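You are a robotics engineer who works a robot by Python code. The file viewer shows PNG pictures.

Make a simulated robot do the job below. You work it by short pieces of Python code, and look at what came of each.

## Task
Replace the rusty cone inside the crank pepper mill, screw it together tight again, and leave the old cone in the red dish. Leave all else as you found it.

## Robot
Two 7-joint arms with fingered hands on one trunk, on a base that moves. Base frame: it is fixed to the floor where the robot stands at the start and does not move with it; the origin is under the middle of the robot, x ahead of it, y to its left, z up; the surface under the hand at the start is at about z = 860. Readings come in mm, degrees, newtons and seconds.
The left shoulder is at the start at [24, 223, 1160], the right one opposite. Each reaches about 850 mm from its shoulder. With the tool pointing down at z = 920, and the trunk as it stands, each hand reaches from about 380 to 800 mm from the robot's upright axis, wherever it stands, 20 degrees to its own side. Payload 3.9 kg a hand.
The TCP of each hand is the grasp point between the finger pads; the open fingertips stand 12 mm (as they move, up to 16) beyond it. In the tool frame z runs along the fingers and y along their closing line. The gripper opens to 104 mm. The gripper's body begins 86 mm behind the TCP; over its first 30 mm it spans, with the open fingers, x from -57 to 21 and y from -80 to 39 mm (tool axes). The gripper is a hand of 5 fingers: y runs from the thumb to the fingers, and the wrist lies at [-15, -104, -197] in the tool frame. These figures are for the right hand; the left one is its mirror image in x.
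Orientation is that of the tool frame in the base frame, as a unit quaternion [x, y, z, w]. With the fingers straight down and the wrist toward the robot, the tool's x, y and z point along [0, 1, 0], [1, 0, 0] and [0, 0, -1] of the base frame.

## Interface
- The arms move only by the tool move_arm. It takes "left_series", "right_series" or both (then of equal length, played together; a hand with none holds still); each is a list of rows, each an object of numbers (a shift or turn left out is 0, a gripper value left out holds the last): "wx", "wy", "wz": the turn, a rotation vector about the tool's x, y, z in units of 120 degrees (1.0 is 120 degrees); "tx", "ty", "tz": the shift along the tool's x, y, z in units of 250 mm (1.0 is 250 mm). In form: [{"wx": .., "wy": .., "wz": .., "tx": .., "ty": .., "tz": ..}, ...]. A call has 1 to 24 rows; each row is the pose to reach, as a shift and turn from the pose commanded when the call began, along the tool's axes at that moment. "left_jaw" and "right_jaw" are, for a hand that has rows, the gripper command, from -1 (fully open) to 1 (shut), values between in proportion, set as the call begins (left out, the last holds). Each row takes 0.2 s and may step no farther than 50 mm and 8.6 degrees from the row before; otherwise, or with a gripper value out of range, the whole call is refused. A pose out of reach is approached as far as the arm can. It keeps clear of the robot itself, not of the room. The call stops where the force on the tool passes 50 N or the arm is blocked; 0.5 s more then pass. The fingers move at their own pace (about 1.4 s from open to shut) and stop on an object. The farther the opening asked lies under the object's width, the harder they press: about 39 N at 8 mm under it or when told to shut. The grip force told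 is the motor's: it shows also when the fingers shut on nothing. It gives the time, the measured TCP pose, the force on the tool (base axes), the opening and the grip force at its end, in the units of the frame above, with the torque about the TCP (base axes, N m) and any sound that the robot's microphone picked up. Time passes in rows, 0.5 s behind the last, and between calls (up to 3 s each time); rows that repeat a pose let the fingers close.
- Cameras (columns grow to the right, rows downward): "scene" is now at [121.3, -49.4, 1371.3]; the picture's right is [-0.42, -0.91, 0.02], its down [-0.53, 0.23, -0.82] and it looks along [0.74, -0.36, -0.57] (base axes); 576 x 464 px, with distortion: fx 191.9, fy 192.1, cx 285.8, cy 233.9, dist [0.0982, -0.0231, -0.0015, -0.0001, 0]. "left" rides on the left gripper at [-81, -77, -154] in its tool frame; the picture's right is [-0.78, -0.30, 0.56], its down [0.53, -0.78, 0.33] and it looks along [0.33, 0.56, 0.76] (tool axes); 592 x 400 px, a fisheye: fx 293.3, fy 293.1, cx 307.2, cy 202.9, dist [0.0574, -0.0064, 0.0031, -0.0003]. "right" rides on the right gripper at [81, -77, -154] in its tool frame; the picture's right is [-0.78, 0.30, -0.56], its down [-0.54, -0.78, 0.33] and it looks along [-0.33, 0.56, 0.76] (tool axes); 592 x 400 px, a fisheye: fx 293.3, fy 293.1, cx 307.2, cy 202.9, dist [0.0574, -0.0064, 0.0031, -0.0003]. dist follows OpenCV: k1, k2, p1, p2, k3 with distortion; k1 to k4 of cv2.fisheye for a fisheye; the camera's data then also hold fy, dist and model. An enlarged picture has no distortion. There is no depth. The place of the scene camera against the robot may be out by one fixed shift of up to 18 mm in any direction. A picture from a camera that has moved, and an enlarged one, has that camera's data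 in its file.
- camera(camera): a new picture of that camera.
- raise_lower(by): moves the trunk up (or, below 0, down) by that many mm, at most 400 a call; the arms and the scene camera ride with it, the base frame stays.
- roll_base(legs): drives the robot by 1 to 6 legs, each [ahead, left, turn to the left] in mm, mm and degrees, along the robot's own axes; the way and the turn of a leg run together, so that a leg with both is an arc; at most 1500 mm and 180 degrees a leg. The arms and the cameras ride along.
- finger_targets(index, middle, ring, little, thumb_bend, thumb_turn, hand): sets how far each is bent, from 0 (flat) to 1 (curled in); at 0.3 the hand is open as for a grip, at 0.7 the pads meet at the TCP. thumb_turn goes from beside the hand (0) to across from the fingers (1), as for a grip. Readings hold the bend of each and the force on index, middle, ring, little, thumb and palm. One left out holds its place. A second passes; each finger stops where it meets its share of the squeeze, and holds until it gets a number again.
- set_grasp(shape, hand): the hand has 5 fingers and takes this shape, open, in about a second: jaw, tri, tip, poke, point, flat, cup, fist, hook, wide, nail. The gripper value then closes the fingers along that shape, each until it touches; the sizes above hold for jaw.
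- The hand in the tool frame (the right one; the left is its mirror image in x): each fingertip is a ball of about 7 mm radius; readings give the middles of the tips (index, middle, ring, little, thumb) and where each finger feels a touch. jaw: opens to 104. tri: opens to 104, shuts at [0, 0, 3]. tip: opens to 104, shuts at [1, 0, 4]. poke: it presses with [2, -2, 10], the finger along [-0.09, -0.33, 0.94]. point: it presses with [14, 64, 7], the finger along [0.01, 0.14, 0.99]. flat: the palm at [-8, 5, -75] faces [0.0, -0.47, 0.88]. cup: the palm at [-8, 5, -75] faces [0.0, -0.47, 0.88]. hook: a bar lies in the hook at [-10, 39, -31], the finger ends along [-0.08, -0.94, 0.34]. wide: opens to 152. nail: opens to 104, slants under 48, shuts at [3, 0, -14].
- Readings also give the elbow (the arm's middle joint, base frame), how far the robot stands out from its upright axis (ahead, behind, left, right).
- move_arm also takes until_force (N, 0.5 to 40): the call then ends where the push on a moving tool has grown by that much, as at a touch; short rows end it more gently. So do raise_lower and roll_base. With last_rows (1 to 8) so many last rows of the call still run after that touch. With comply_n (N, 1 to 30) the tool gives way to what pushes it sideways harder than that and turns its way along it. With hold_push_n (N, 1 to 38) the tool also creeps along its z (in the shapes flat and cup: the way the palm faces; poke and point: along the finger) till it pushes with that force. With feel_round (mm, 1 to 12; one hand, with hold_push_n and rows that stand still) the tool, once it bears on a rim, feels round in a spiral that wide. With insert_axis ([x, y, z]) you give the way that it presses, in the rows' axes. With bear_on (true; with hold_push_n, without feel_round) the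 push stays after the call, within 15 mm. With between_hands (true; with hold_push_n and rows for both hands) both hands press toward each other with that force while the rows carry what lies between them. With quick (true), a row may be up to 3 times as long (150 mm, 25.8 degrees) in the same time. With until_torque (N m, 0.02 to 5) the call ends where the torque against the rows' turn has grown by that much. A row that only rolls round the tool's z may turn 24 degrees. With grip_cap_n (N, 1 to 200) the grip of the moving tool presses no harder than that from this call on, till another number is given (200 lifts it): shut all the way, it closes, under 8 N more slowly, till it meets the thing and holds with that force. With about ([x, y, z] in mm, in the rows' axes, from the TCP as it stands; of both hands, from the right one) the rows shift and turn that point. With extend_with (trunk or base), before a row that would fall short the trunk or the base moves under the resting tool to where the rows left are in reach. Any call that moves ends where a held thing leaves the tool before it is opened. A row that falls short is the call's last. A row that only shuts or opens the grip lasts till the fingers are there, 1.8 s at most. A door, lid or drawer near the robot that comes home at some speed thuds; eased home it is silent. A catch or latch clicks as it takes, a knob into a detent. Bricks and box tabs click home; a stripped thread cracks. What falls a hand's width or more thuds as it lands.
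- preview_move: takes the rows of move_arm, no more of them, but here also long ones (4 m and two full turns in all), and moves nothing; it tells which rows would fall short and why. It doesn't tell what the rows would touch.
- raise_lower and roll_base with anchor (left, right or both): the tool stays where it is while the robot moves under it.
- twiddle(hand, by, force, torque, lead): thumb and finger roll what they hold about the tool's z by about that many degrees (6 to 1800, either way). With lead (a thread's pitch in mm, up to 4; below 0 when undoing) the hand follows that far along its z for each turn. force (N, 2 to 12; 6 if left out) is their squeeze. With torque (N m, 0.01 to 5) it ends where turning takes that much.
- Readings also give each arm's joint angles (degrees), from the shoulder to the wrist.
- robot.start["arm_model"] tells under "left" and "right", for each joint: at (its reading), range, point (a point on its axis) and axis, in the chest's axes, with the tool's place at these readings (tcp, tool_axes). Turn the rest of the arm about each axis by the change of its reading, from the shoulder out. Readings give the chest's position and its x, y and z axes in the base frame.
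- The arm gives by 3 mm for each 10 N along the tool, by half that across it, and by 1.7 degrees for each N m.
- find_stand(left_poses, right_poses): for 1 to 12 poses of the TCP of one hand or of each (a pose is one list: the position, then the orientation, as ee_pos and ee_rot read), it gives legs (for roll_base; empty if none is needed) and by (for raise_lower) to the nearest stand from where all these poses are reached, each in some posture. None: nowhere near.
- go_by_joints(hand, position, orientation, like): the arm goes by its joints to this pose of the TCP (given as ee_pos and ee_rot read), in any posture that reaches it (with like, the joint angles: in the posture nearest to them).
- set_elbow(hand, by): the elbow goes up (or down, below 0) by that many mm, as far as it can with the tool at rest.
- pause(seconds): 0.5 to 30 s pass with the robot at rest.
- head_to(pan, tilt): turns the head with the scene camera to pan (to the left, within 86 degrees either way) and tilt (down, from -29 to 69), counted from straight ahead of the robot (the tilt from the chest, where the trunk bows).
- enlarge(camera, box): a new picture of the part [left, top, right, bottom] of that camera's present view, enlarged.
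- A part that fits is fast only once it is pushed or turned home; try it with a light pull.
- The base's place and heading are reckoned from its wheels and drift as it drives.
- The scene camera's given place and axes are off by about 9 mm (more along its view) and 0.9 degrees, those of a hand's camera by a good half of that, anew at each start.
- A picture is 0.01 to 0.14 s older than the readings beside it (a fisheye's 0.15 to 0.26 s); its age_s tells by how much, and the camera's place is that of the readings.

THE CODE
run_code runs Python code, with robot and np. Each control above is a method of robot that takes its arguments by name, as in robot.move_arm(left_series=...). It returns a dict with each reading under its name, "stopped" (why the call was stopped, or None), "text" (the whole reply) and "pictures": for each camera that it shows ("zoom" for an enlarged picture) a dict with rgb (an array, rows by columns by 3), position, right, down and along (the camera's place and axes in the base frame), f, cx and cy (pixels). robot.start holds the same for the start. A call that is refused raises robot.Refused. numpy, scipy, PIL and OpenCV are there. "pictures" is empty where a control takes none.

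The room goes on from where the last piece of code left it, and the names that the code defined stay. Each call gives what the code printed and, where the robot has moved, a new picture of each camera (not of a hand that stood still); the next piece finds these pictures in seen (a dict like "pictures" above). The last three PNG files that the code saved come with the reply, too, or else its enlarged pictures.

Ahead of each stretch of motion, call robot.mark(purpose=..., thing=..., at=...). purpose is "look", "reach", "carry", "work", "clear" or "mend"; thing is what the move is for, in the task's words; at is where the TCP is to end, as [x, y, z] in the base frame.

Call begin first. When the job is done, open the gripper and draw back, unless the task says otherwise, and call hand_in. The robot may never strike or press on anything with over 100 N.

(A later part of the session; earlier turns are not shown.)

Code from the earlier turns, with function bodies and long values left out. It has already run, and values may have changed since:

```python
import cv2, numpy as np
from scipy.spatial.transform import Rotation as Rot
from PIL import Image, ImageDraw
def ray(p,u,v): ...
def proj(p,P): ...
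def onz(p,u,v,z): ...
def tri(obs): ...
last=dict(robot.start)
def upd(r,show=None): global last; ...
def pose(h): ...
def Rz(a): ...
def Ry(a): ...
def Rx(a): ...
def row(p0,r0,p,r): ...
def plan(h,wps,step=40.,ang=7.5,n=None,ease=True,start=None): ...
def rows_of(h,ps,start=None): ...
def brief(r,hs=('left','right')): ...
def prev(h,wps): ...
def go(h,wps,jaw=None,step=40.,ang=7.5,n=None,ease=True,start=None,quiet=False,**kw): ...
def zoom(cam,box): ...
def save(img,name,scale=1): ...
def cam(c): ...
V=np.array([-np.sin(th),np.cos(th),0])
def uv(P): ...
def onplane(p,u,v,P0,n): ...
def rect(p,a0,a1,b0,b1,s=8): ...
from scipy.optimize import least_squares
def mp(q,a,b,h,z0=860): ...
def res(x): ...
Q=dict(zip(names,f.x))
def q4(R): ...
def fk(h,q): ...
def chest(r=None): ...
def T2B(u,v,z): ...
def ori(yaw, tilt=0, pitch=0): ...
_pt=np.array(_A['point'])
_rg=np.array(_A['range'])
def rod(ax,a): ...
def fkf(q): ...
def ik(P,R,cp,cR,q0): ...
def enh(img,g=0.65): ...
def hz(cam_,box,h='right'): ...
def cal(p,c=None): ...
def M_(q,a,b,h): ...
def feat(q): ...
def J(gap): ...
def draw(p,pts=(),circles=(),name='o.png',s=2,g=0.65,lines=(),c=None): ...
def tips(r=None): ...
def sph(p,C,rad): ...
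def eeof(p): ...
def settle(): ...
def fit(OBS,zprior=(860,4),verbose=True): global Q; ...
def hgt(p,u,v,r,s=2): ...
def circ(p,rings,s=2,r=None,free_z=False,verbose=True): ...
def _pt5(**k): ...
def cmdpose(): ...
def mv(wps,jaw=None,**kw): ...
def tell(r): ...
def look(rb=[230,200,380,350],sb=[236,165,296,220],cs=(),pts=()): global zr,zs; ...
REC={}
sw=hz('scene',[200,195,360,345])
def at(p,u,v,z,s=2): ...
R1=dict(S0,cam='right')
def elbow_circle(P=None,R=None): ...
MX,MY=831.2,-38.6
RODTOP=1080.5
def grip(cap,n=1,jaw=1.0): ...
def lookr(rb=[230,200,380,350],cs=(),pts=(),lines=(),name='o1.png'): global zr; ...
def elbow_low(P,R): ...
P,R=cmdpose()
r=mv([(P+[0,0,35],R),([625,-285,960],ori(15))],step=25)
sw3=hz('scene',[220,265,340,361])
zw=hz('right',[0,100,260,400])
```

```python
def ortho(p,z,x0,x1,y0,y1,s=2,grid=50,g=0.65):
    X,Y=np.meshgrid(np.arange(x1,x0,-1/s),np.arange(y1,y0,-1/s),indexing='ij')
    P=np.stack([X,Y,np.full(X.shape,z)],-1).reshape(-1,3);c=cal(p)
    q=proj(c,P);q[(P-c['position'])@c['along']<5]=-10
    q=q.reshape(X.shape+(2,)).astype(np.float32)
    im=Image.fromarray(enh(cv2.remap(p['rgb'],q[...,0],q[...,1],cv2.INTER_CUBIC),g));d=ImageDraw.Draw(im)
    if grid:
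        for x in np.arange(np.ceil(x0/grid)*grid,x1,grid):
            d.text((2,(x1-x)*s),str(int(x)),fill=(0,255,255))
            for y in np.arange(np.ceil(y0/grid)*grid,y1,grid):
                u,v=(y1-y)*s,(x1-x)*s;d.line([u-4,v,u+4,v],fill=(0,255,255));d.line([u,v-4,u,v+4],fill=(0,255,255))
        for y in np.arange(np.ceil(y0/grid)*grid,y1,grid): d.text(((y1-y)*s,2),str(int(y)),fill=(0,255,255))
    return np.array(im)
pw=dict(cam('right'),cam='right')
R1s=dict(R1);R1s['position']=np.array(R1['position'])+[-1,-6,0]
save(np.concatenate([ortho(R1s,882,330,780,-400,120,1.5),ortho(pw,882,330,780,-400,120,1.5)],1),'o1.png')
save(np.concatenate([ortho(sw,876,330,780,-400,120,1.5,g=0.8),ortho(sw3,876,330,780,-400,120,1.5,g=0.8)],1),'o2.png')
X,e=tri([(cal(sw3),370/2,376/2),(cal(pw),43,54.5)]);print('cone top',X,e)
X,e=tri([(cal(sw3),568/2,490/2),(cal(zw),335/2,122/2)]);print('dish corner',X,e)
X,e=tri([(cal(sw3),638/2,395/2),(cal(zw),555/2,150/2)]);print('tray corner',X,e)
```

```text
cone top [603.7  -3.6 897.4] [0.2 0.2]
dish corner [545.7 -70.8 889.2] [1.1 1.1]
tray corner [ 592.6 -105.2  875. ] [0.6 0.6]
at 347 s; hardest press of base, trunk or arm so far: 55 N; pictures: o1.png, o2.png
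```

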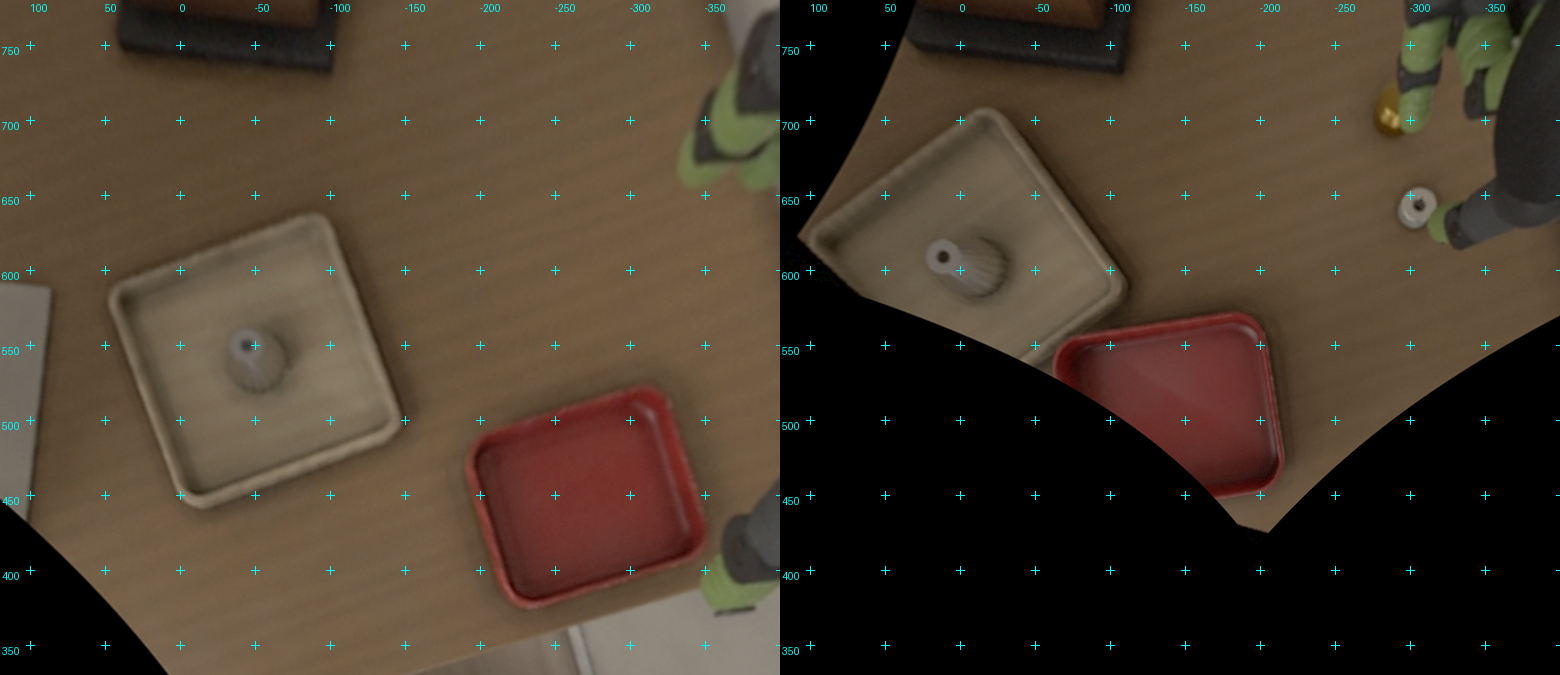

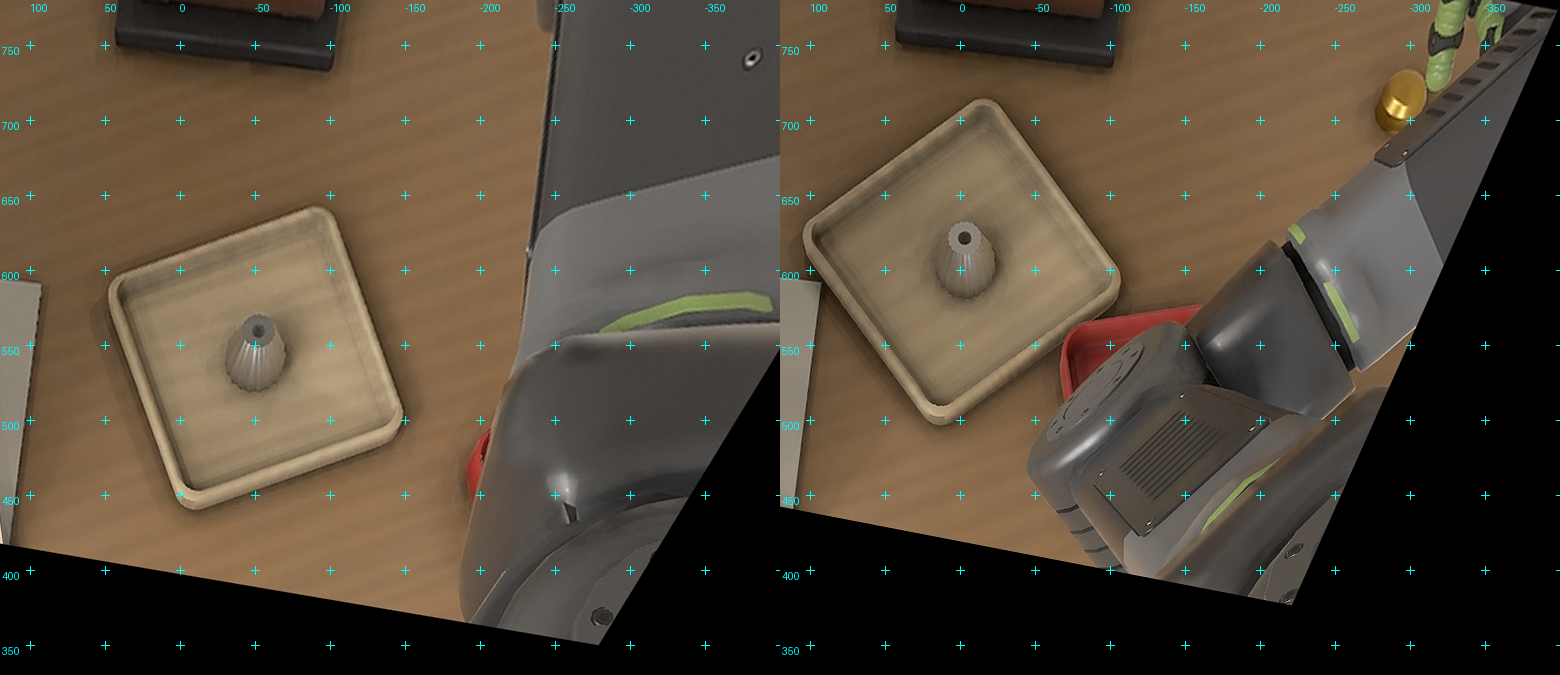

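```python
def ik_sw(P,R,sw,q0=None):
    """joints with the elbow at swivel sw (0 = out to the right, -90 = down)"""
    cp,cR=chest();P=np.array(P,float);Sh=cR.apply(_pt[1])+cp;Wr=P+R.apply([-15,-104,-197])
    d=Wr-Sh;d/=np.linalg.norm(d);up=np.array([0,0,1.])-d*d[2];up/=np.linalg.norm(up);rt=np.cross(d,up)
    nrm=np.cos(np.radians(sw))*up-np.sin(np.radians(sw))*rt;dr=np.sin(np.radians(sw))*up+np.cos(np.radians(sw))*rt
    Pl=cR.inv().apply(P-cp);Rl=(cR.inv()*R).as_matrix();best=None
    def f(q):
        p,M,pts=fkf(q);e=cR.apply(pts[3])+cp-Sh;return np.r_[p-Pl,100*(M-Rl).ravel(),0.1*(e@nrm),0.1*min(0,e@dr)]
    for s in ([q0] if q0 is not None else [])+[[40,70,-10,80,50,-70,30],[10,50,40,90,40,-80,0],[60,30,50,70,-10,-90,-30]]:
        o=least_squares(f,np.clip(s,_rg[:,0]+1,_rg[:,1]-1),bounds=(_rg[:,0],_rg[:,1]))
        if best is None or o.cost<best.cost-1e-3: best=o
        if o.cost<1e-3: break
    return best.x,round(float(np.sqrt(2*best.cost)),1),cR.apply(fkf(best.x)[2][3])+cp
def jpath(q1,n=9):
    cp,cR=chest();q0=np.array(last['right_joint angles'])
    for t in np.linspace(0,1,n):
        p,M,pts=fkf(q0+(q1-q0)*t);e=cR.apply(pts[3])+cp;w=cR.apply(pts[5])+cp
        print('  tcp',cR.apply(p)+cp,'z',np.round((cR.as_matrix()@M)[:,2],2).tolist(),'elbow',uv(e),'wrist',uv(w))
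for P,R in (([565,-155,930],ori(8.5)),([510,-276,884],ori(18)),([668,45,876],ori(37)),([615,-23,876],ori(20))):
    for sw_ in (-90,-60,-30,0): print(P,sw_,*ik_sw(P,R,sw_))
q1=ik_sw([565,-155,930],ori(8.5),-30)[0];jpath(q1)
```

```text
[565, -155, 930] -90 [  1.6   2.9  60.8 126.7  11.9 -94.5 -15.2] 0.0 [ 224.1 -136.8  948.4]
[565, -155, 930] -60 [-19.8  17.8  49.2 126.7  23.8 -85.9  11.1] 0.0 [ 213.6 -273.1  980.7]
[565, -155, 930] -30 [ 139.5  144.1 -136.9  126.7   30.9  -73.    36. ] 0.0 [ 238.8 -379.6 1068.9]
[565, -155, 930] 0 [ 113.8  125.4 -133.8  126.7   31.8  -58.4   61.9] 0.0 [ 292.9 -427.7 1189.4]
[510, -276, 884] -90 [ -0.    1.5  89.6 118.6  31.  -97.2 -47.9] 0.0 [ 207.6 -147.2  947.3]
[510, -276, 884] -60 [-24.5   5.1  73.9 118.6  44.6 -80.7 -26.9] 0.0 [ 138.2 -258.6  976.6]
[510, -276, 884] -30 [-47.6  14.7  60.8 118.6  52.2 -60.6  -8.2] 0.0 [ 116.2 -364.5 1056.5]
[510, -276, 884] 0 [-66.   26.1  53.1 118.6  53.  -43.    8.9] 2.3 [ 139.2 -427.7 1146.5]
[668, 45, 876] -90 [ 16.8  11.8  34.   92.4  14.1 -78.5 -21.9] 0.0 [315.3 -97.6 974.3]
[668, 45, 876] -60 [  7.5  30.6  15.6  92.5  28.3 -70.4  -0.2] 0.0 [ 352.5 -198.2 1000. ]
[668, 45, 876] -30 [  4.9  51.2  -4.5  92.5  39.3 -57.8  20.4] 0.0 [ 403.8 -266.1 1070.3]
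[668, 45, 876] 0 [ 21.3  70.5 -40.9  92.5  45.4 -42.5  41.9] 0.0 [ 455.3 -282.9 1166.4]
[615, -23, 876] -90 [  5.8   4.9  39.7 109.8   6.4 -80.9  -9.4] 0.0 [ 248.  -118.7  952.2]
[615, -23, 876] -60 [ -7.   24.9  24.3 109.8  17.3 -75.6  15.9] 0.0 [ 284.8 -237.1  980.5]
[615, -23, 876] -30 [-15.7  47.4  10.7 109.8  25.2 -66.2  40.9] 0.0 [ 344.7 -318.2 1057.9]
[615, -23, 876] 0 [-17.4  70.9  -6.6 109.8  28.3 -54.6  66.9] 0.0 [ 411.7 -340.3 1163.6]
  tcp [ 624.1 -284.4  960.7] z [-0.0, -0.0, -1.0] elbow [ 341. -206. 1016.] wrist [ 409. -465. 1158.]
  tcp [ 731.6 -247.6 1213.4] z [0.46, -0.16, -0.88] elbow [ 408. -251. 1098.] wrist [ 453. -415. 1350.]
  tcp [ 720.5 -205.1 1426.8] z [0.75, -0.3, -0.59] elbow [ 429. -305. 1184.] wrist [ 423. -341. 1485.]
  tcp [ 675.2 -168.  1541.2] z [0.85, -0.42, -0.33] elbow [ 410. -364. 1253.] wrist [ 389. -274. 1542.]
  tcp [ 663.1 -161.7 1554.3] z [0.83, -0.52, -0.2] elbow [ 359. -422. 1288.] wrist [ 387. -249. 1535.]
  tcp [ 687.6 -204.2 1480.1] z [0.74, -0.61, -0.28] elbow [ 291. -470. 1282.] wrist [ 409. -277. 1484.]
  tcp [ 703.7 -267.1 1325.4] z [0.59, -0.61, -0.53] elbow [ 219. -494. 1235.] wrist [ 423. -334. 1391.]
  tcp [ 667.2 -272.8 1115.8] z [0.34, -0.42, -0.84] elbow [ 157. -484. 1158.] wrist [ 415. -362. 1260.]
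  tcp [ 565. -155.  930.] z [0.0, -0.0, -1.0] elbow [ 117. -433. 1069.] wrist [ 389. -313. 1127.]
at 347 s; hardest press of base, trunk or arm so far: 55 N; pictures: none, as the robot has not moved
```

```python
robot.mark(purpose='mend',thing='red dish, back to its place',at=[565,-155,886])
r=upd(robot.set_grasp(shape='tri',hand='right'));print(r['right_fingertips'],r['right_finger_gap']);settle()
def pv(wps):
    st=cmdpose();print(robot.preview_move(right_series=[row(st[0],st[1],p,R) for p,R in wps])['text'].split('\n')[0])
pv([([590,-210,950],ori(10)),([565,-157,925],ori(8.5)),([565,-157,884],ori(8.5)),([538,-217,884],ori(13)),([510,-278,884],ori(18)),([510,-278,930],ori(18))])
```

```text
[[8.3, 57.9, 2.4], [-9.2, 57.1, 4.2], [-24.1, -7.1, -54.7], [-36.3, -7.5, -62.0], [-1.1, -58.8, 2.6]] 100.4
every row is in reach
at 348 s; hardest press of base, trunk or arm so far: 55 N; pictures: scene, right
```

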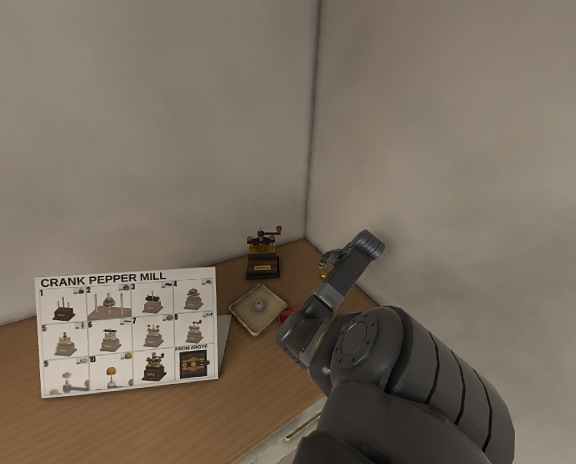

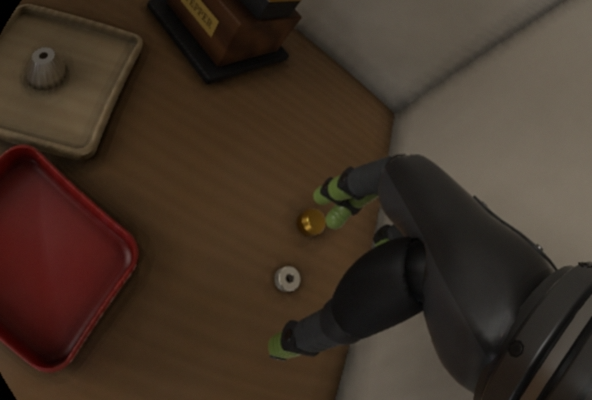

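```python
r=mv([([585,-195,945],ori(10)),([564,-157,915],ori(8.5)),([564,-157,884],ori(8.5))],jaw=J(28),step=25)
lookr([130,130,400,400])
```

```text
t 350.6 stopped: None
right pos [564.8, -158.2, 884.0] y [0.989, 0.15, -0.001] z [-0.002, 0.001, -1.0] F [-0.2, -0.5, -0.2] T [-0.01, 0.02, 0.01] gap 28.3 grip 0.0 ff [0.0, 0.0, 0.1, 0.0, 0.0, 0.0]
   joints [22.0, -9.1, 79.3, 121.6, 1.3, -88.4, -43.1] elbow [243.5, -14.1, 974.7]
   settled [ 564.2 -157.2  884.8] elbow uv [229. -85. 975.] tips [9.1, 21.1, 3.3] [0.1, -22.0, 3.1]
    ["right joints allow a turn about the tool's z of: [10.0, -220.0]", 'hardest press of base, trunk or arm so far: 55 N', 'stops so far: 1']
at 351 s; hardest press of base, trunk or arm so far: 55 N; pictures: scene, right, o1.png
```

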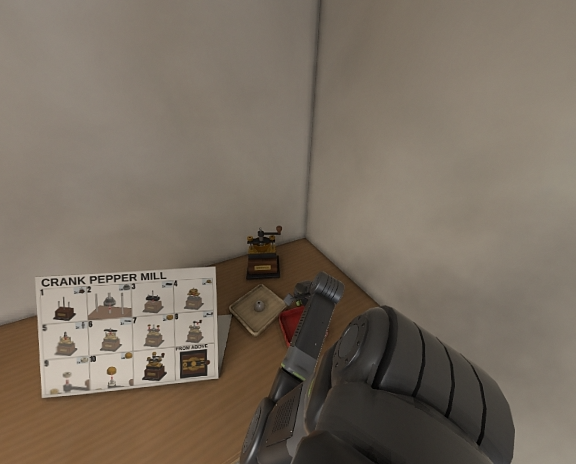

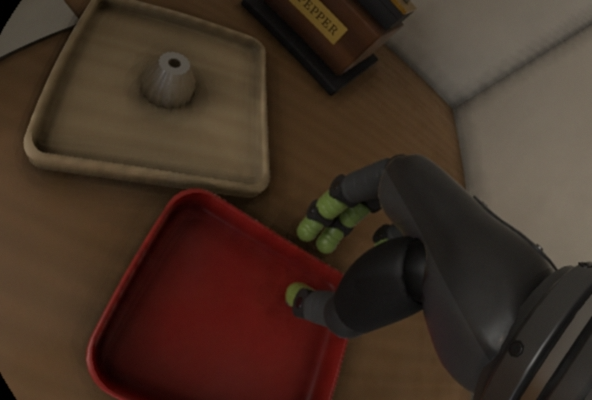

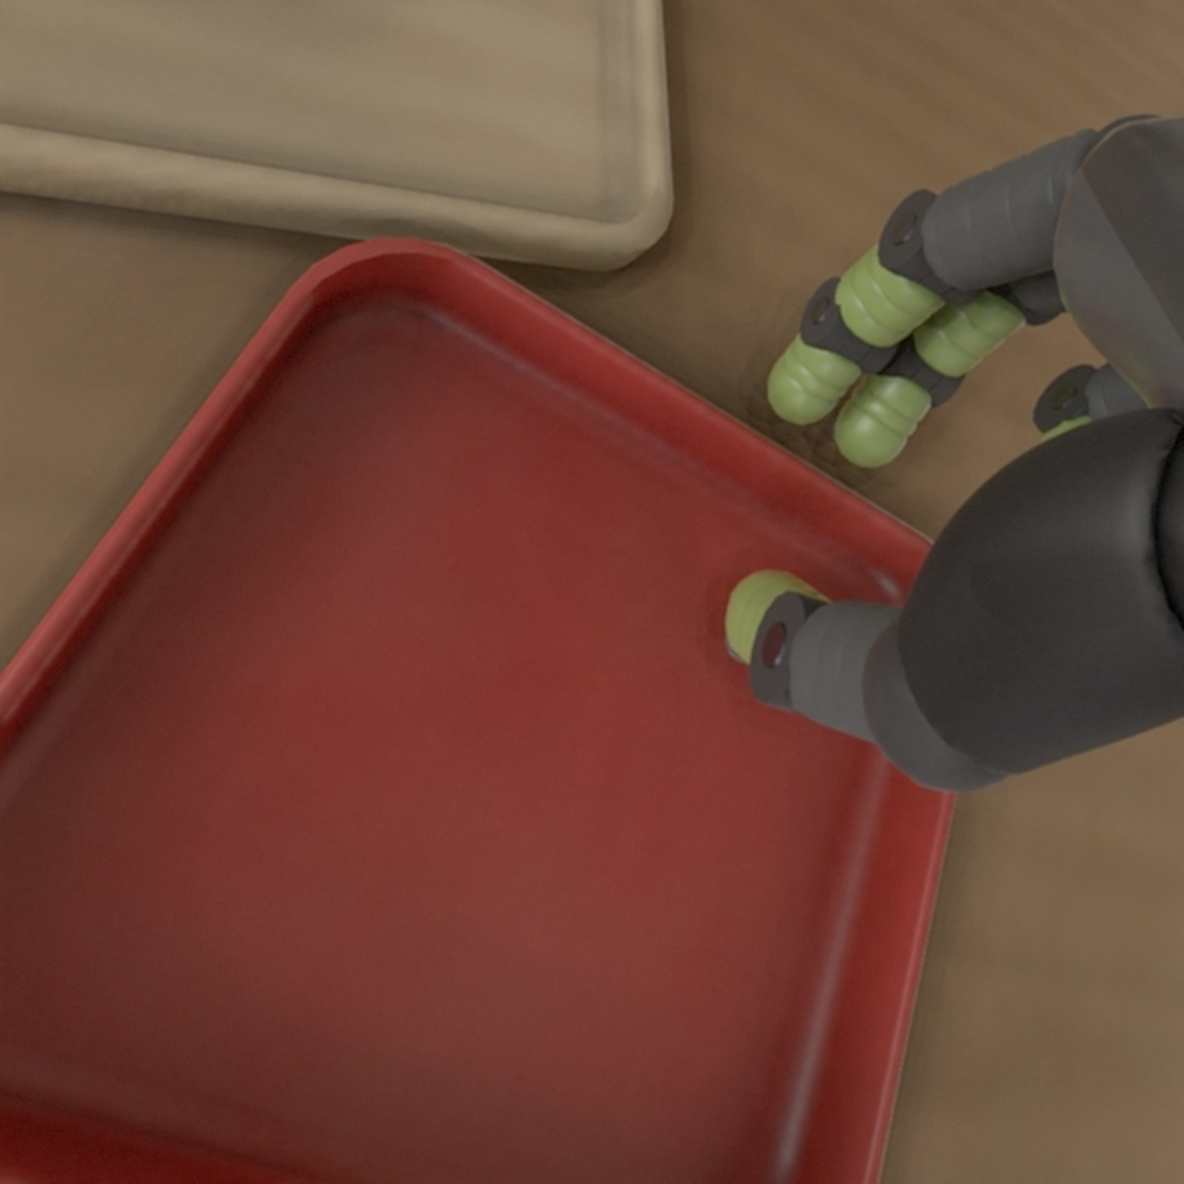

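```python
r=grip(8)
robot.mark(purpose='mend',thing='red dish, back to its place',at=[510,-278,885])
r=mv([([537,-217,885],ori(13)),([510,-278,885],ori(18))],step=17,grip_cap_n=8)
pw=dict(cam('right'),cam='right')
save(np.concatenate([ortho(R1s,888,330,780,-400,120,1.5),ortho(pw,888,330,780,-400,120,1.5)],1),'o1.png')
```

```text
t 352.4 stopped: None
right pos [564.6, -158.1, 884.1] y [0.989, 0.15, -0.001] z [-0.002, 0.001, -1.0] F [0.0, -0.2, -0.5] T [-0.03, -0.01, -0.02] gap 1.9 grip 7.6 ff [4.0, 0.9, 0.1, 0.0, 4.9, 0.1]
   joints [22.0, -9.1, 79.3, 121.5, 1.3, -88.4, -43.1] elbow [239.8, -12.1, 971.4]
   settled [ 564.7 -157.3  884.6] tips [9.2, 6.9, 3.9] [0.9, -6.9, 2.5]
    ["right joints allow a turn about the tool's z of: [10.0, -220.0]", 'hardest press of base, trunk or arm so far: 55 N', 'stops so far: 1']
    touch [[9.3, 1.8, 4.2], [-8.7, 2.0, 2.9], None, None, [-0.8, -1.5, 3.1]] tips [[9.2, 6.9, 3.9], [-8.9, 8.9, 3.4], [-25.4, -6.8, -58.7], [-35.6, -8.1, -64.7], [0.9, -6.9, 2.5]]
t 355.3 stopped: None
right pos [509.4, -279.4, 886.0] y [0.951, 0.309, -0.001] z [-0.002, 0.001, -1.0] F [0.1, 0.1, -0.2] T [-0.01, 0.01, 0.0] gap 1.8 grip 8.0 ff [4.1, 2.0, 0.0, 0.1, 6.2, 0.0]
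   joints [-4.9, 2.0, 86.6, 118.5, 34.4, -94.7, -43.4] elbow [189.6, -170.5, 951.2]
   settled [ 508.6 -278.5  885.9] elbow uv [ 131. -218.  951.] tips [9.2, 6.9, 3.9] [-0.1, -6.9, 1.7]
    ["right joints allow a turn about the tool's z of: [270.0, -200.0]", 'hardest press of base, trunk or arm so far: 55 N', 'stops so far: 1']
at 355 s; hardest press of base, trunk or arm so far: 55 N; pictures: scene, right, o1.png
```

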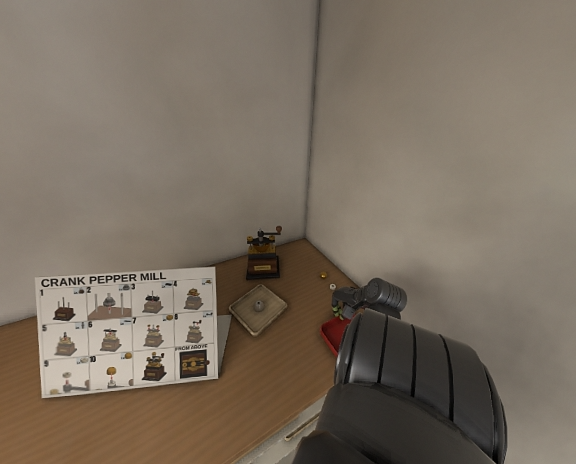

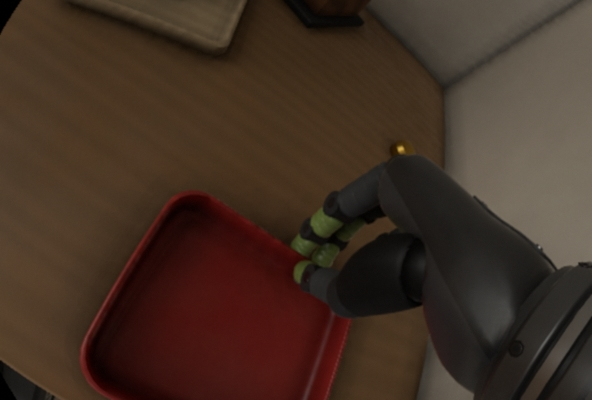

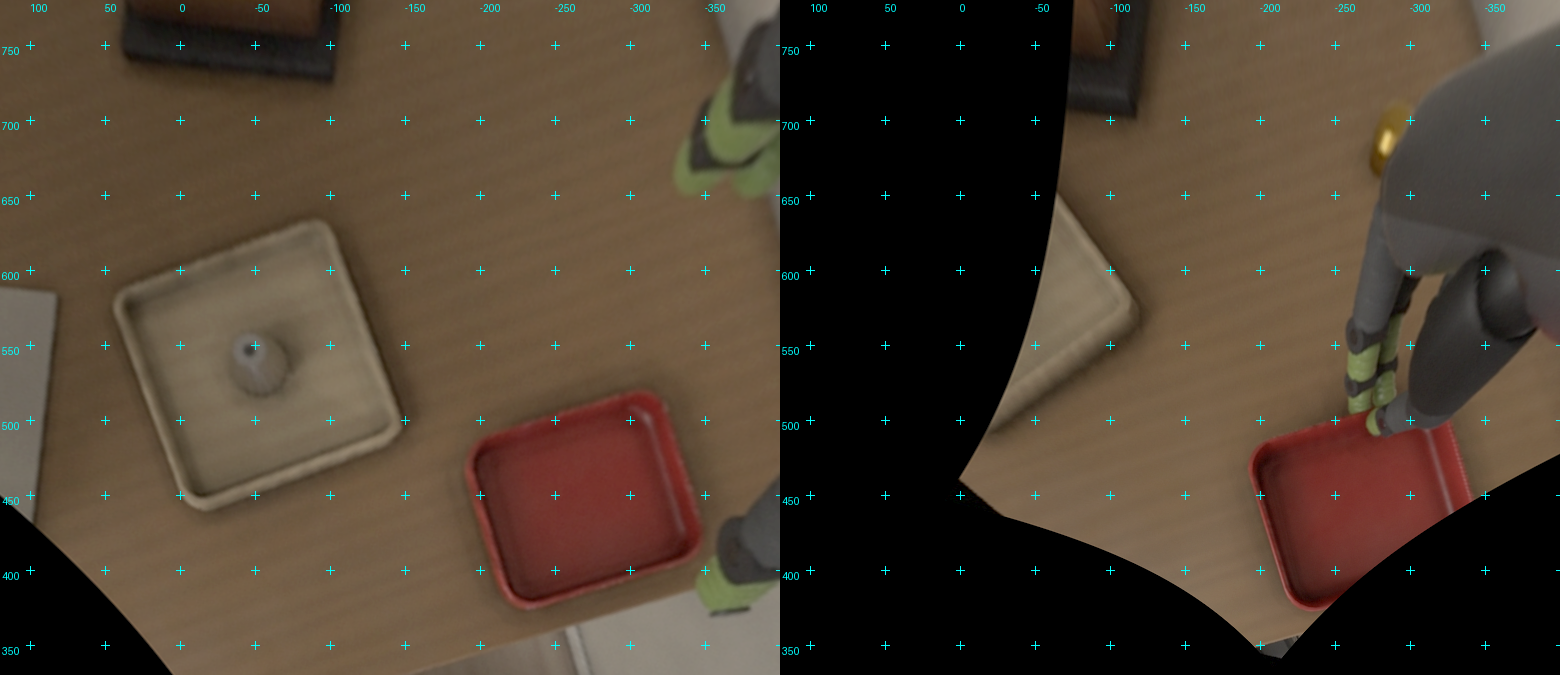

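```python
P,R=cmdpose()
pv([(P+[0,0,40],R),([600,-130,950],ori(28)),([685,19.7,925],ori(37)),([685,19.7,879],ori(37)),([623.7,-52.2,879],ori(20))])
r=mv([(P+[0,0,-0.5],R),(P+[0,0,-0.8],R)],jaw=J(26),n=2,ease=False)
robot.mark(purpose='mend',thing='tray with the new cone, back to its place',at=[685,20,879])
r=mv([(P+[0,0,40],R),([600,-130,955],ori(28)),([680,12,935],ori(37)),([685,19.7,900],ori(37))],step=32)
pw=dict(cam('right'),cam='right')
save(ortho(pw,877,480,780,-130,130,3.5),'o1.png')
```

```text
every row is in reach
t 357.2 stopped: None
right pos [510.6, -277.7, 884.3] y [0.951, 0.309, -0.001] z [-0.002, 0.001, -1.0] F [1.0, -0.1, -0.9] T [0.03, 0.0, 0.02] gap 26.6 grip 0.0 ff [0.0, 0.0, 0.0, 0.0, 0.1, 0.0]
   joints [-4.9, 2.0, 86.5, 118.4, 34.3, -94.6, -43.4] elbow [189.6, -170.5, 951.2]
   settled [ 509.5 -277.4  885.3] elbow uv [ 131. -218.  951.] tips [8.8, 20.5, 4.5] [-0.4, -21.2, 3.4]
    ["right joints allow a turn about the tool's z of: [270.0, -200.0]", 'hardest press of base, trunk or arm so far: 55 N', 'stops so far: 1']
t 361.3 stopped: None
right pos [683.9, 20.6, 901.0] y [0.801, 0.599, 0.0] z [0.0, 0.0, -1.0] F [-0.3, 0.0, -0.8] T [-0.01, 0.0, 0.01] gap 26.6 grip 0.0 ff [0.0, 0.0, 0.0, 0.0, 0.0, 0.0]
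   joints [14.5, 20.8, 30.8, 92.7, 21.6, -80.2, -16.6] elbow [336.1, -141.5, 985.1]
   settled [684.6  21.4 901.2] elbow uv [ 280. -234.  985.] tips [8.8, 20.5, 4.5] [-0.4, -21.2, 3.4]
    ["right joints allow a turn about the tool's z of: [170.0, -110.0]", 'hardest press of base, trunk or arm so far: 55 N', 'stops so far: 1']
at 361 s; hardest press of base, trunk or arm so far: 55 N; pictures: scene, right, o1.png
```

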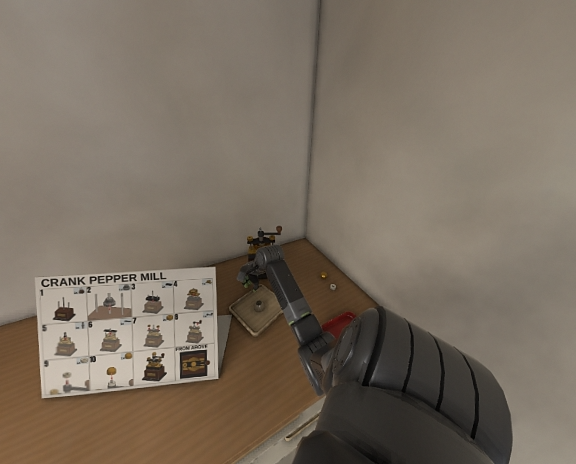

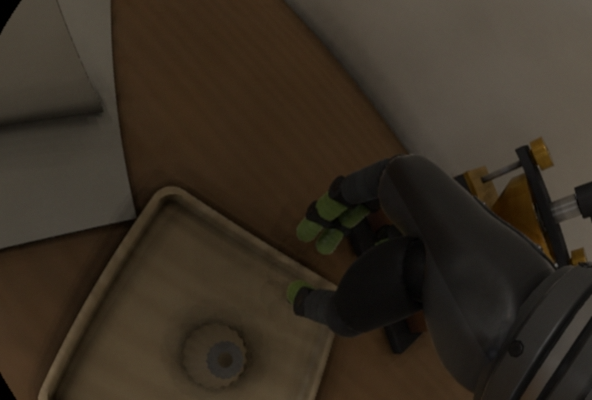

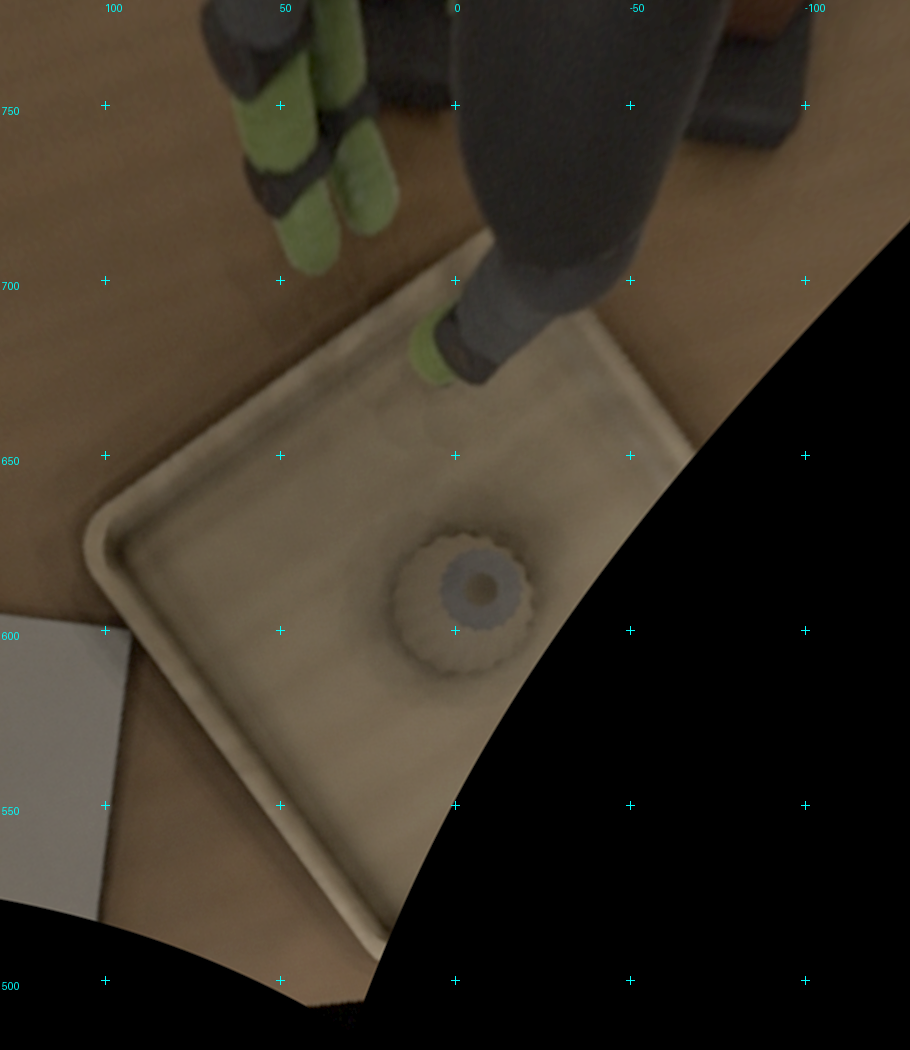

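```python
r=mv([([688,22,879],ori(37))],step=8)
r=grip(8)
assert r['right_finger_gap']>2
robot.mark(purpose='mend',thing='tray with the new cone, back to its place',at=[626,-51,879])
r=mv([([668,-6,879],ori(32)),([626,-51,879],ori(20))],step=12,ang=2.5,grip_cap_n=8)
pw=dict(cam('right'),cam='right')
save(np.concatenate([ortho(sw,876,400,780,-200,130,2,g=0.8),ortho(pw,876,400,780,-200,130,2)],1),'o1.png')
```

```text
t 362.4 stopped: None
right pos [686.4, 21.9, 877.7] y [0.801, 0.599, -0.003] z [-0.003, -0.001, -1.0] F [1.0, -0.2, 0.4] T [0.0, 0.03, 0.0] gap 26.6 grip 0.1 ff [0.0, 0.1, 0.0, 0.0, 0.1, 0.0]
   joints [13.9, 20.2, 30.5, 89.6, 21.5, -76.4, -17.6] elbow [334.5, -137.9, 984.7]
   settled [687.6  22.5 880.1] elbow uv [ 280. -230.  985.] tips [8.8, 20.5, 4.5] [-0.4, -21.2, 3.4]
    ["right joints allow a turn about the tool's z of: [160.0, -100.0]", 'hardest press of base, trunk or arm so far: 55 N', 'stops so far: 1']
t 364.2 stopped: None
right pos [686.4, 22.1, 877.6] y [0.801, 0.599, -0.003] z [-0.003, -0.001, -1.0] F [-1.2, -1.0, 0.6] T [0.0, 0.03, -0.02] gap 4.5 grip 8.2 ff [3.1, 2.5, 0.0, 0.0, 6.3, 0.1]
   joints [13.9, 20.2, 30.5, 89.5, 21.5, -76.4, -17.6] elbow [336.1, -142.9, 983.2]
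   settled [687.5  22.8 879.9] tips [9.2, 9.0, 4.0] [0.6, -8.0, 3.6]
    ["right joints allow a turn about the tool's z of: [160.0, -100.0]", 'hardest press of base, trunk or arm so far: 55 N', 'stops so far: 1']
    touch [[8.8, 4.1, 4.0], [-8.8, 3.4, 2.8], None, None, [0.3, -2.5, 2.8]] tips [[9.2, 9.0, 4.0], [-8.9, 9.1, 3.0], [-25.5, -7.7, -57.8], [-35.9, -7.9, -63.5], [0.6, -8.0, 3.6]]
t 366.7 stopped: None
right pos [625.0, -50.4, 878.9] y [0.938, 0.348, 0.0] z [0.0, 0.0, -1.0] F [0.8, -0.2, 1.0] T [0.01, 0.0, -0.02] gap 2.3 grip 8.3 ff [4.1, 3.3, 0.0, 0.0, 6.7, 0.1]
   joints [0.8, 12.5, 38.8, 108.8, 13.9, -80.0, -5.1] elbow [259.1, -168.1, 958.9]
   settled [625.4 -50.4 879.7] elbow uv [ 199. -237.  959.] tips [9.2, 9.0, 4.0] [0.6, -8.0, 3.6]
    ["right joints allow a turn about the tool's z of: [210.0, -200.0]", 'hardest press of base, trunk or arm so far: 55 N', 'stops so far: 1']
at 367 s; hardest press of base, trunk or arm so far: 55 N; pictures: scene, right, o1.png
```

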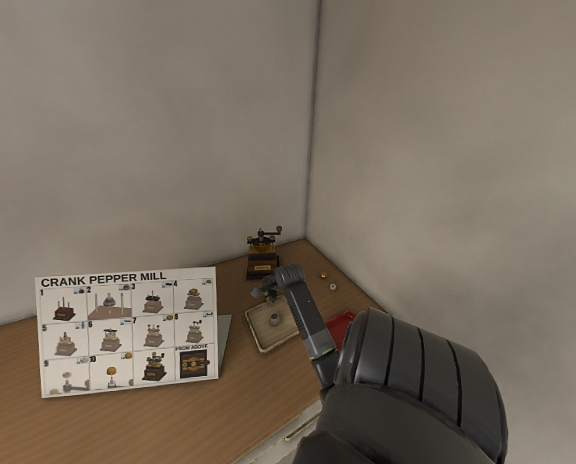

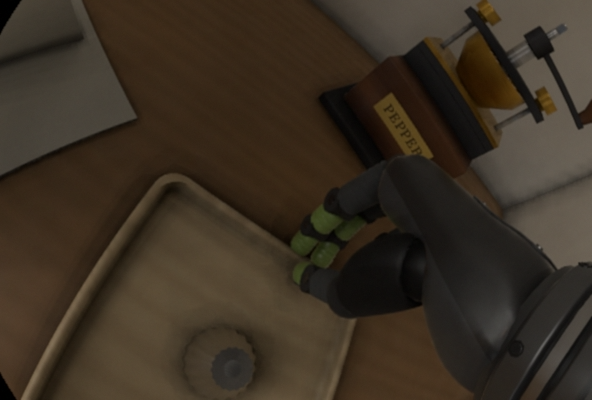

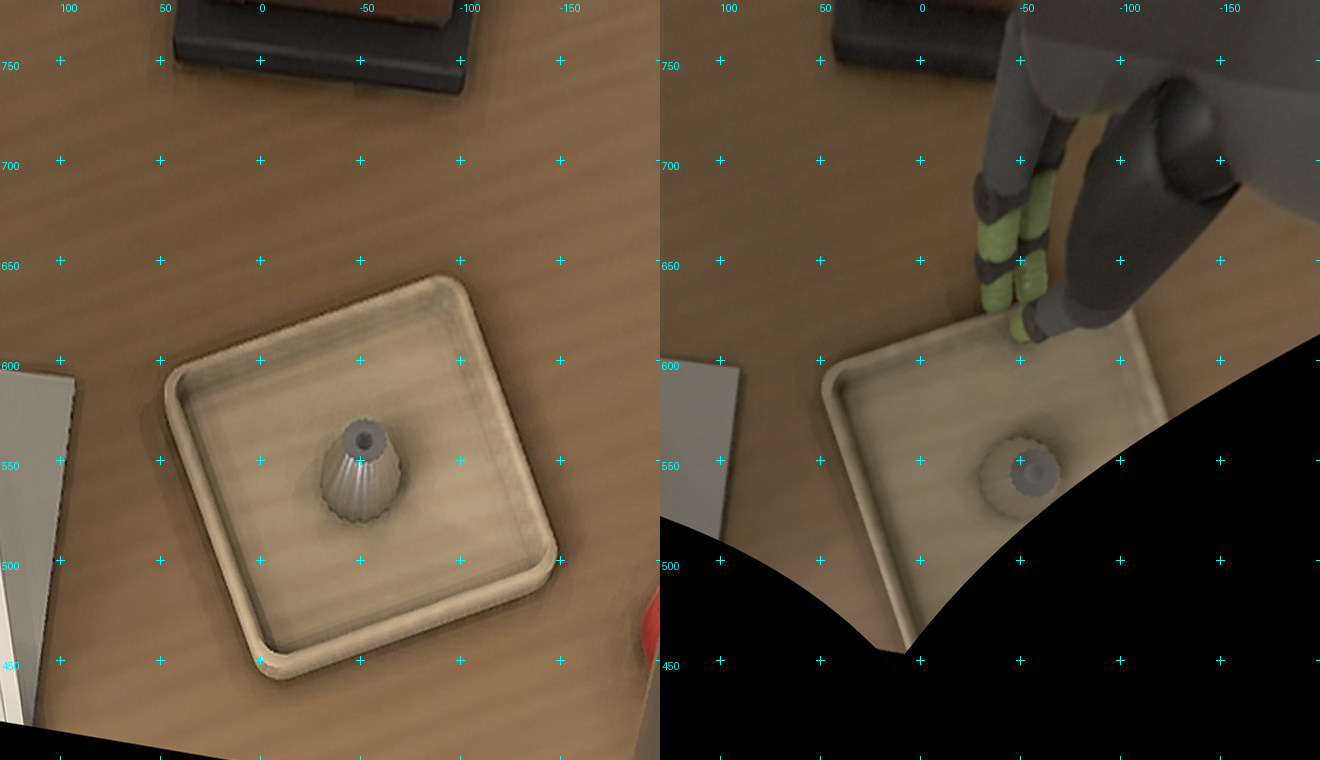

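```python
P,R=cmdpose()
r=mv([(P+[0,0,0.3],R),(P+[0,0,0.8],R)],jaw=J(26),n=2,ease=False,quiet=True)
robot.mark(purpose='reach',thing='crank of the pepper mill',at=[MX,MY,1056])
r=mv([(P+[0,0,30],R),([690,-48,1050],ori(12)),([770,-42,1112],ori(7)),([MX,MY,1108],ori(5)),([MX,MY,1078],ori(5))],jaw=J(42),step=36)
lookr([210,190,410,390])
sq=hz('scene',[236,205,296,260]);draw(sq,name='o2.png',g=0.8)
```

```text
settled [626.4 -51.1 879.8] elbow uv [ 199. -237.  959.] tips [9.2, 19.9, 4.3] [0.2, -21.0, 3.1]
    ["right joints allow a turn about the tool's z of: [210.0, -200.0]", 'hardest press of base, trunk or arm so far: 55 N', 'stops so far: 1']
t 371.5 stopped: None
right pos [831.4, -40.3, 1077.3] y [0.996, 0.086, -0.004] z [-0.004, 0.001, -1.0] F [-0.3, -0.4, 0.7] T [-0.01, 0.01, 0.03] gap 39.8 grip 0.0 ff [0.0, 0.0, 0.1, 0.0, 0.0, 0.0]
   joints [47.4, 38.4, 21.3, 67.9, 4.5, -88.5, 5.7] elbow [471.5, -116.2, 1119.0]
   settled [ 831.4  -40.1 1075.6] elbow uv [ 417. -249. 1119.] tips [8.8, 28.0, 4.0] [0.0, -29.0, 2.8]
    ["right joints allow a turn about the tool's z of: [70.0, -60.0]", 'hardest press of base, trunk or arm so far: 55 N', 'stops so far: 1']
at 371 s; hardest press of base, trunk or arm so far: 55 N; pictures: scene, right, o1.png, o2.png
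```

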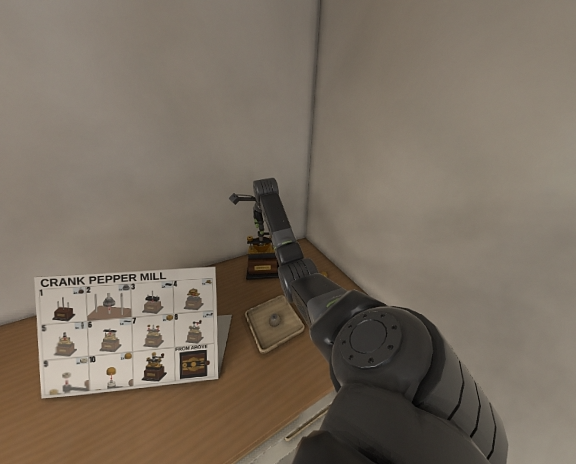

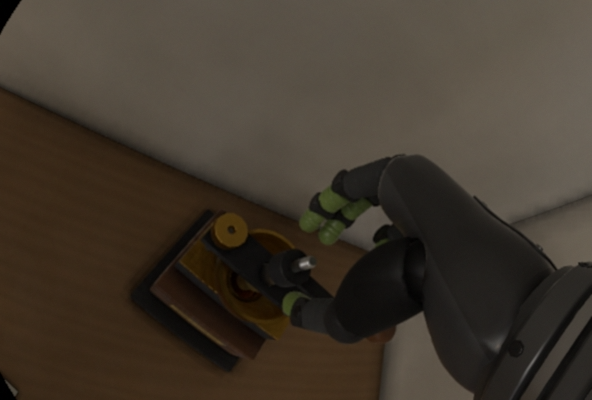

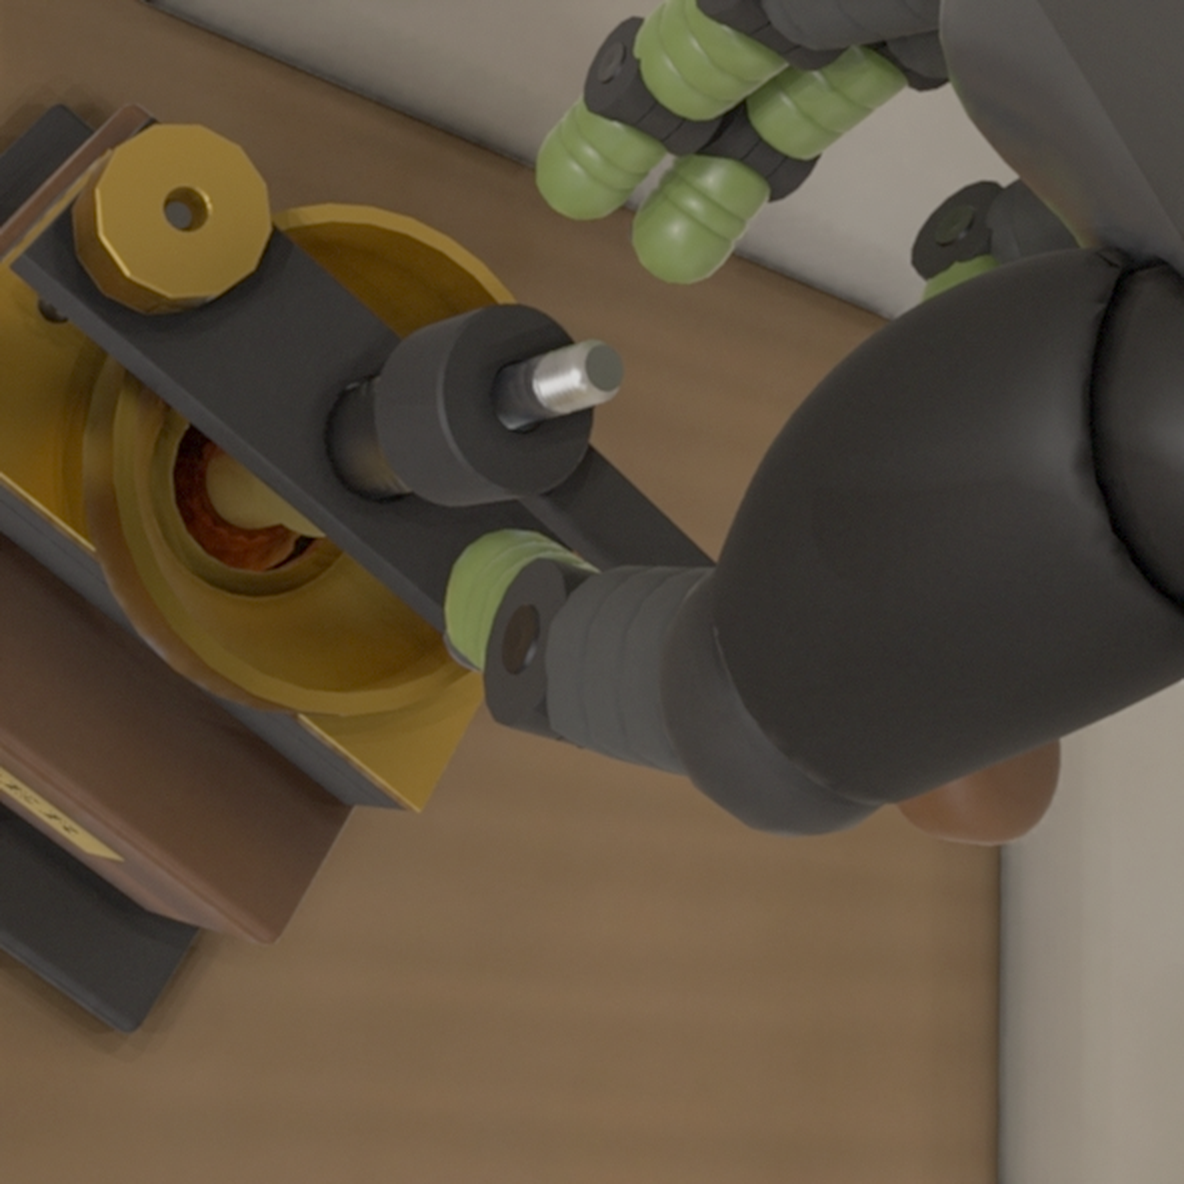

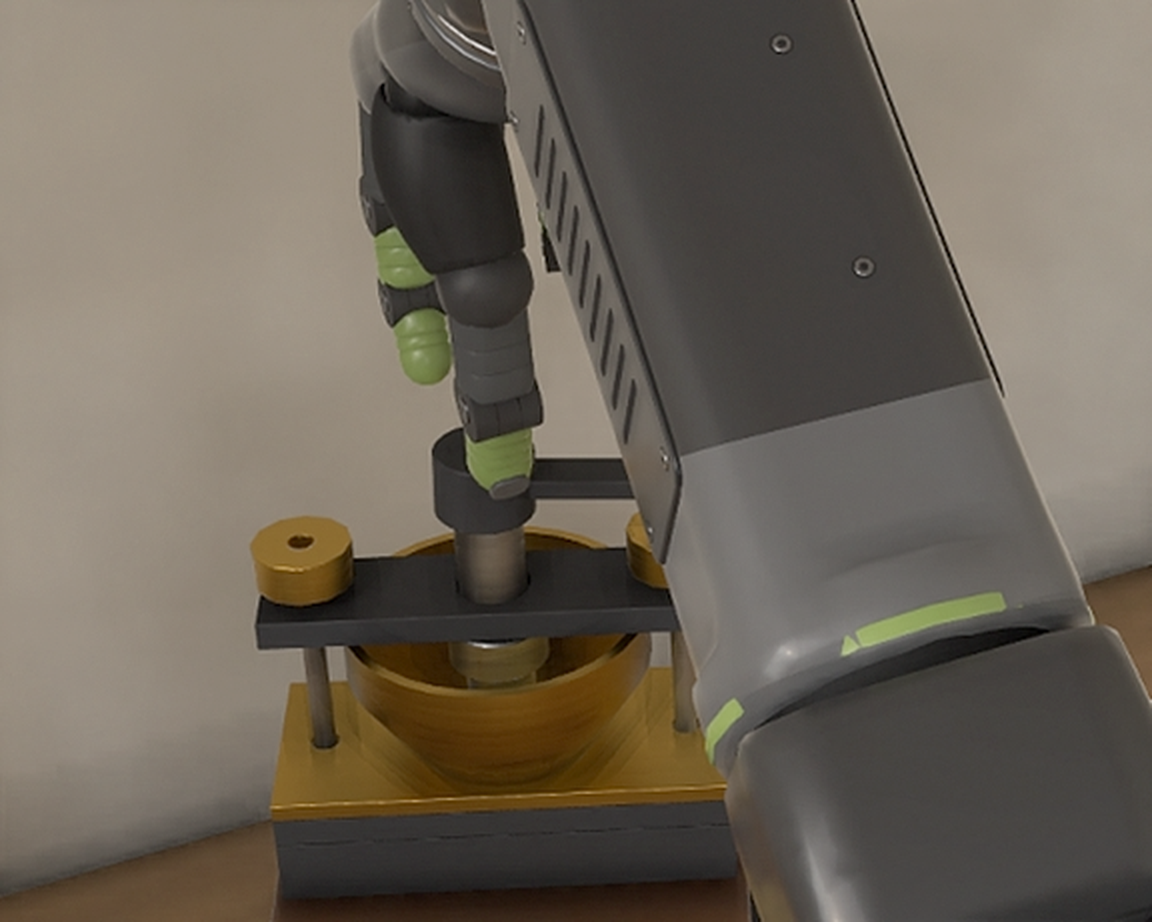

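```python
def FEAT():
    F=feat(Q);F['rod']=np.array([Q['x'],Q['y'],RODTOP]);F.update(XF);return F
XF={}
def pnp(p,ob,s=2,rs=0.2):
    F=FEAT();c=cal(p);P,R=eeof(p);W=np.array([F[k] for k in ob]);px=(np.array(list(ob.values()),float)+.5)/s-.5
    def mk(x):
        dR=Rot.from_rotvec(np.radians(x[3:]));q=dict(c);q['position']=P+x[:3]+dR.apply(c['position']-P)
        for k in('right','down','along'): q[k]=dR.apply(c[k])
        return q
    w=np.array([0.35 if k[0] in 'pb' else 1 for k in ob])[:,None]
    f=least_squares(lambda x:np.r_[(w*(proj(mk(x),W)-px)/1.0).ravel(),x[:3]/1.5,x[3:]/rs],np.zeros(6),loss='soft_l1',f_scale=2)
    q=mk(f.x);print('visual TCP',P+f.x[:3],'shift',f.x[:3],'rot',np.round(f.x[3:],2).tolist(),'res',f.fun[:-6])
    p['fix']=q;p['vP']=P+f.x[:3];p['vR']=Rot.from_rotvec(np.radians(f.x[3:]))*R
    return p['vP'],p['vR']
_cal=cal
def cal(p,c=None): return p['fix'] if ('fix' in p and c is None) else _cal(p,c)
pnp(zr,dict(nL=(187,208),rod=(604,367),h1FR=(420,812),g1FL=(21,258),g0FL=(10,265),b1FR=(273,945),l1R=(125,860)))
x=circ(zr,[(1060.8,[(505,304),(441,395),(470,472),(530,496),(592,420),(560,322),(455,340)]),(1042.4,[(377,425),(405,485),(455,505),(395,350)])])
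```

```text
visual TCP [ 831.7  -39.6 1076. ] shift [0.4 0.5 0.5] rot [-0.21, 0.17, -0.12] res [-0.2 -0.  -0.9  0.1  0.4 -0.4  1.1 -1.9 -0.1  0.5  0.4  1.4 -0.1  1.1]
centre [830.9 -38.5] r [12.6 12.6] dz 0.0 rms 0.34 in tool [ 1.6 -0.3 14.8]
at 371 s; hardest press of base, trunk or arm so far: 55 N; pictures: none, as the robot has not moved
```

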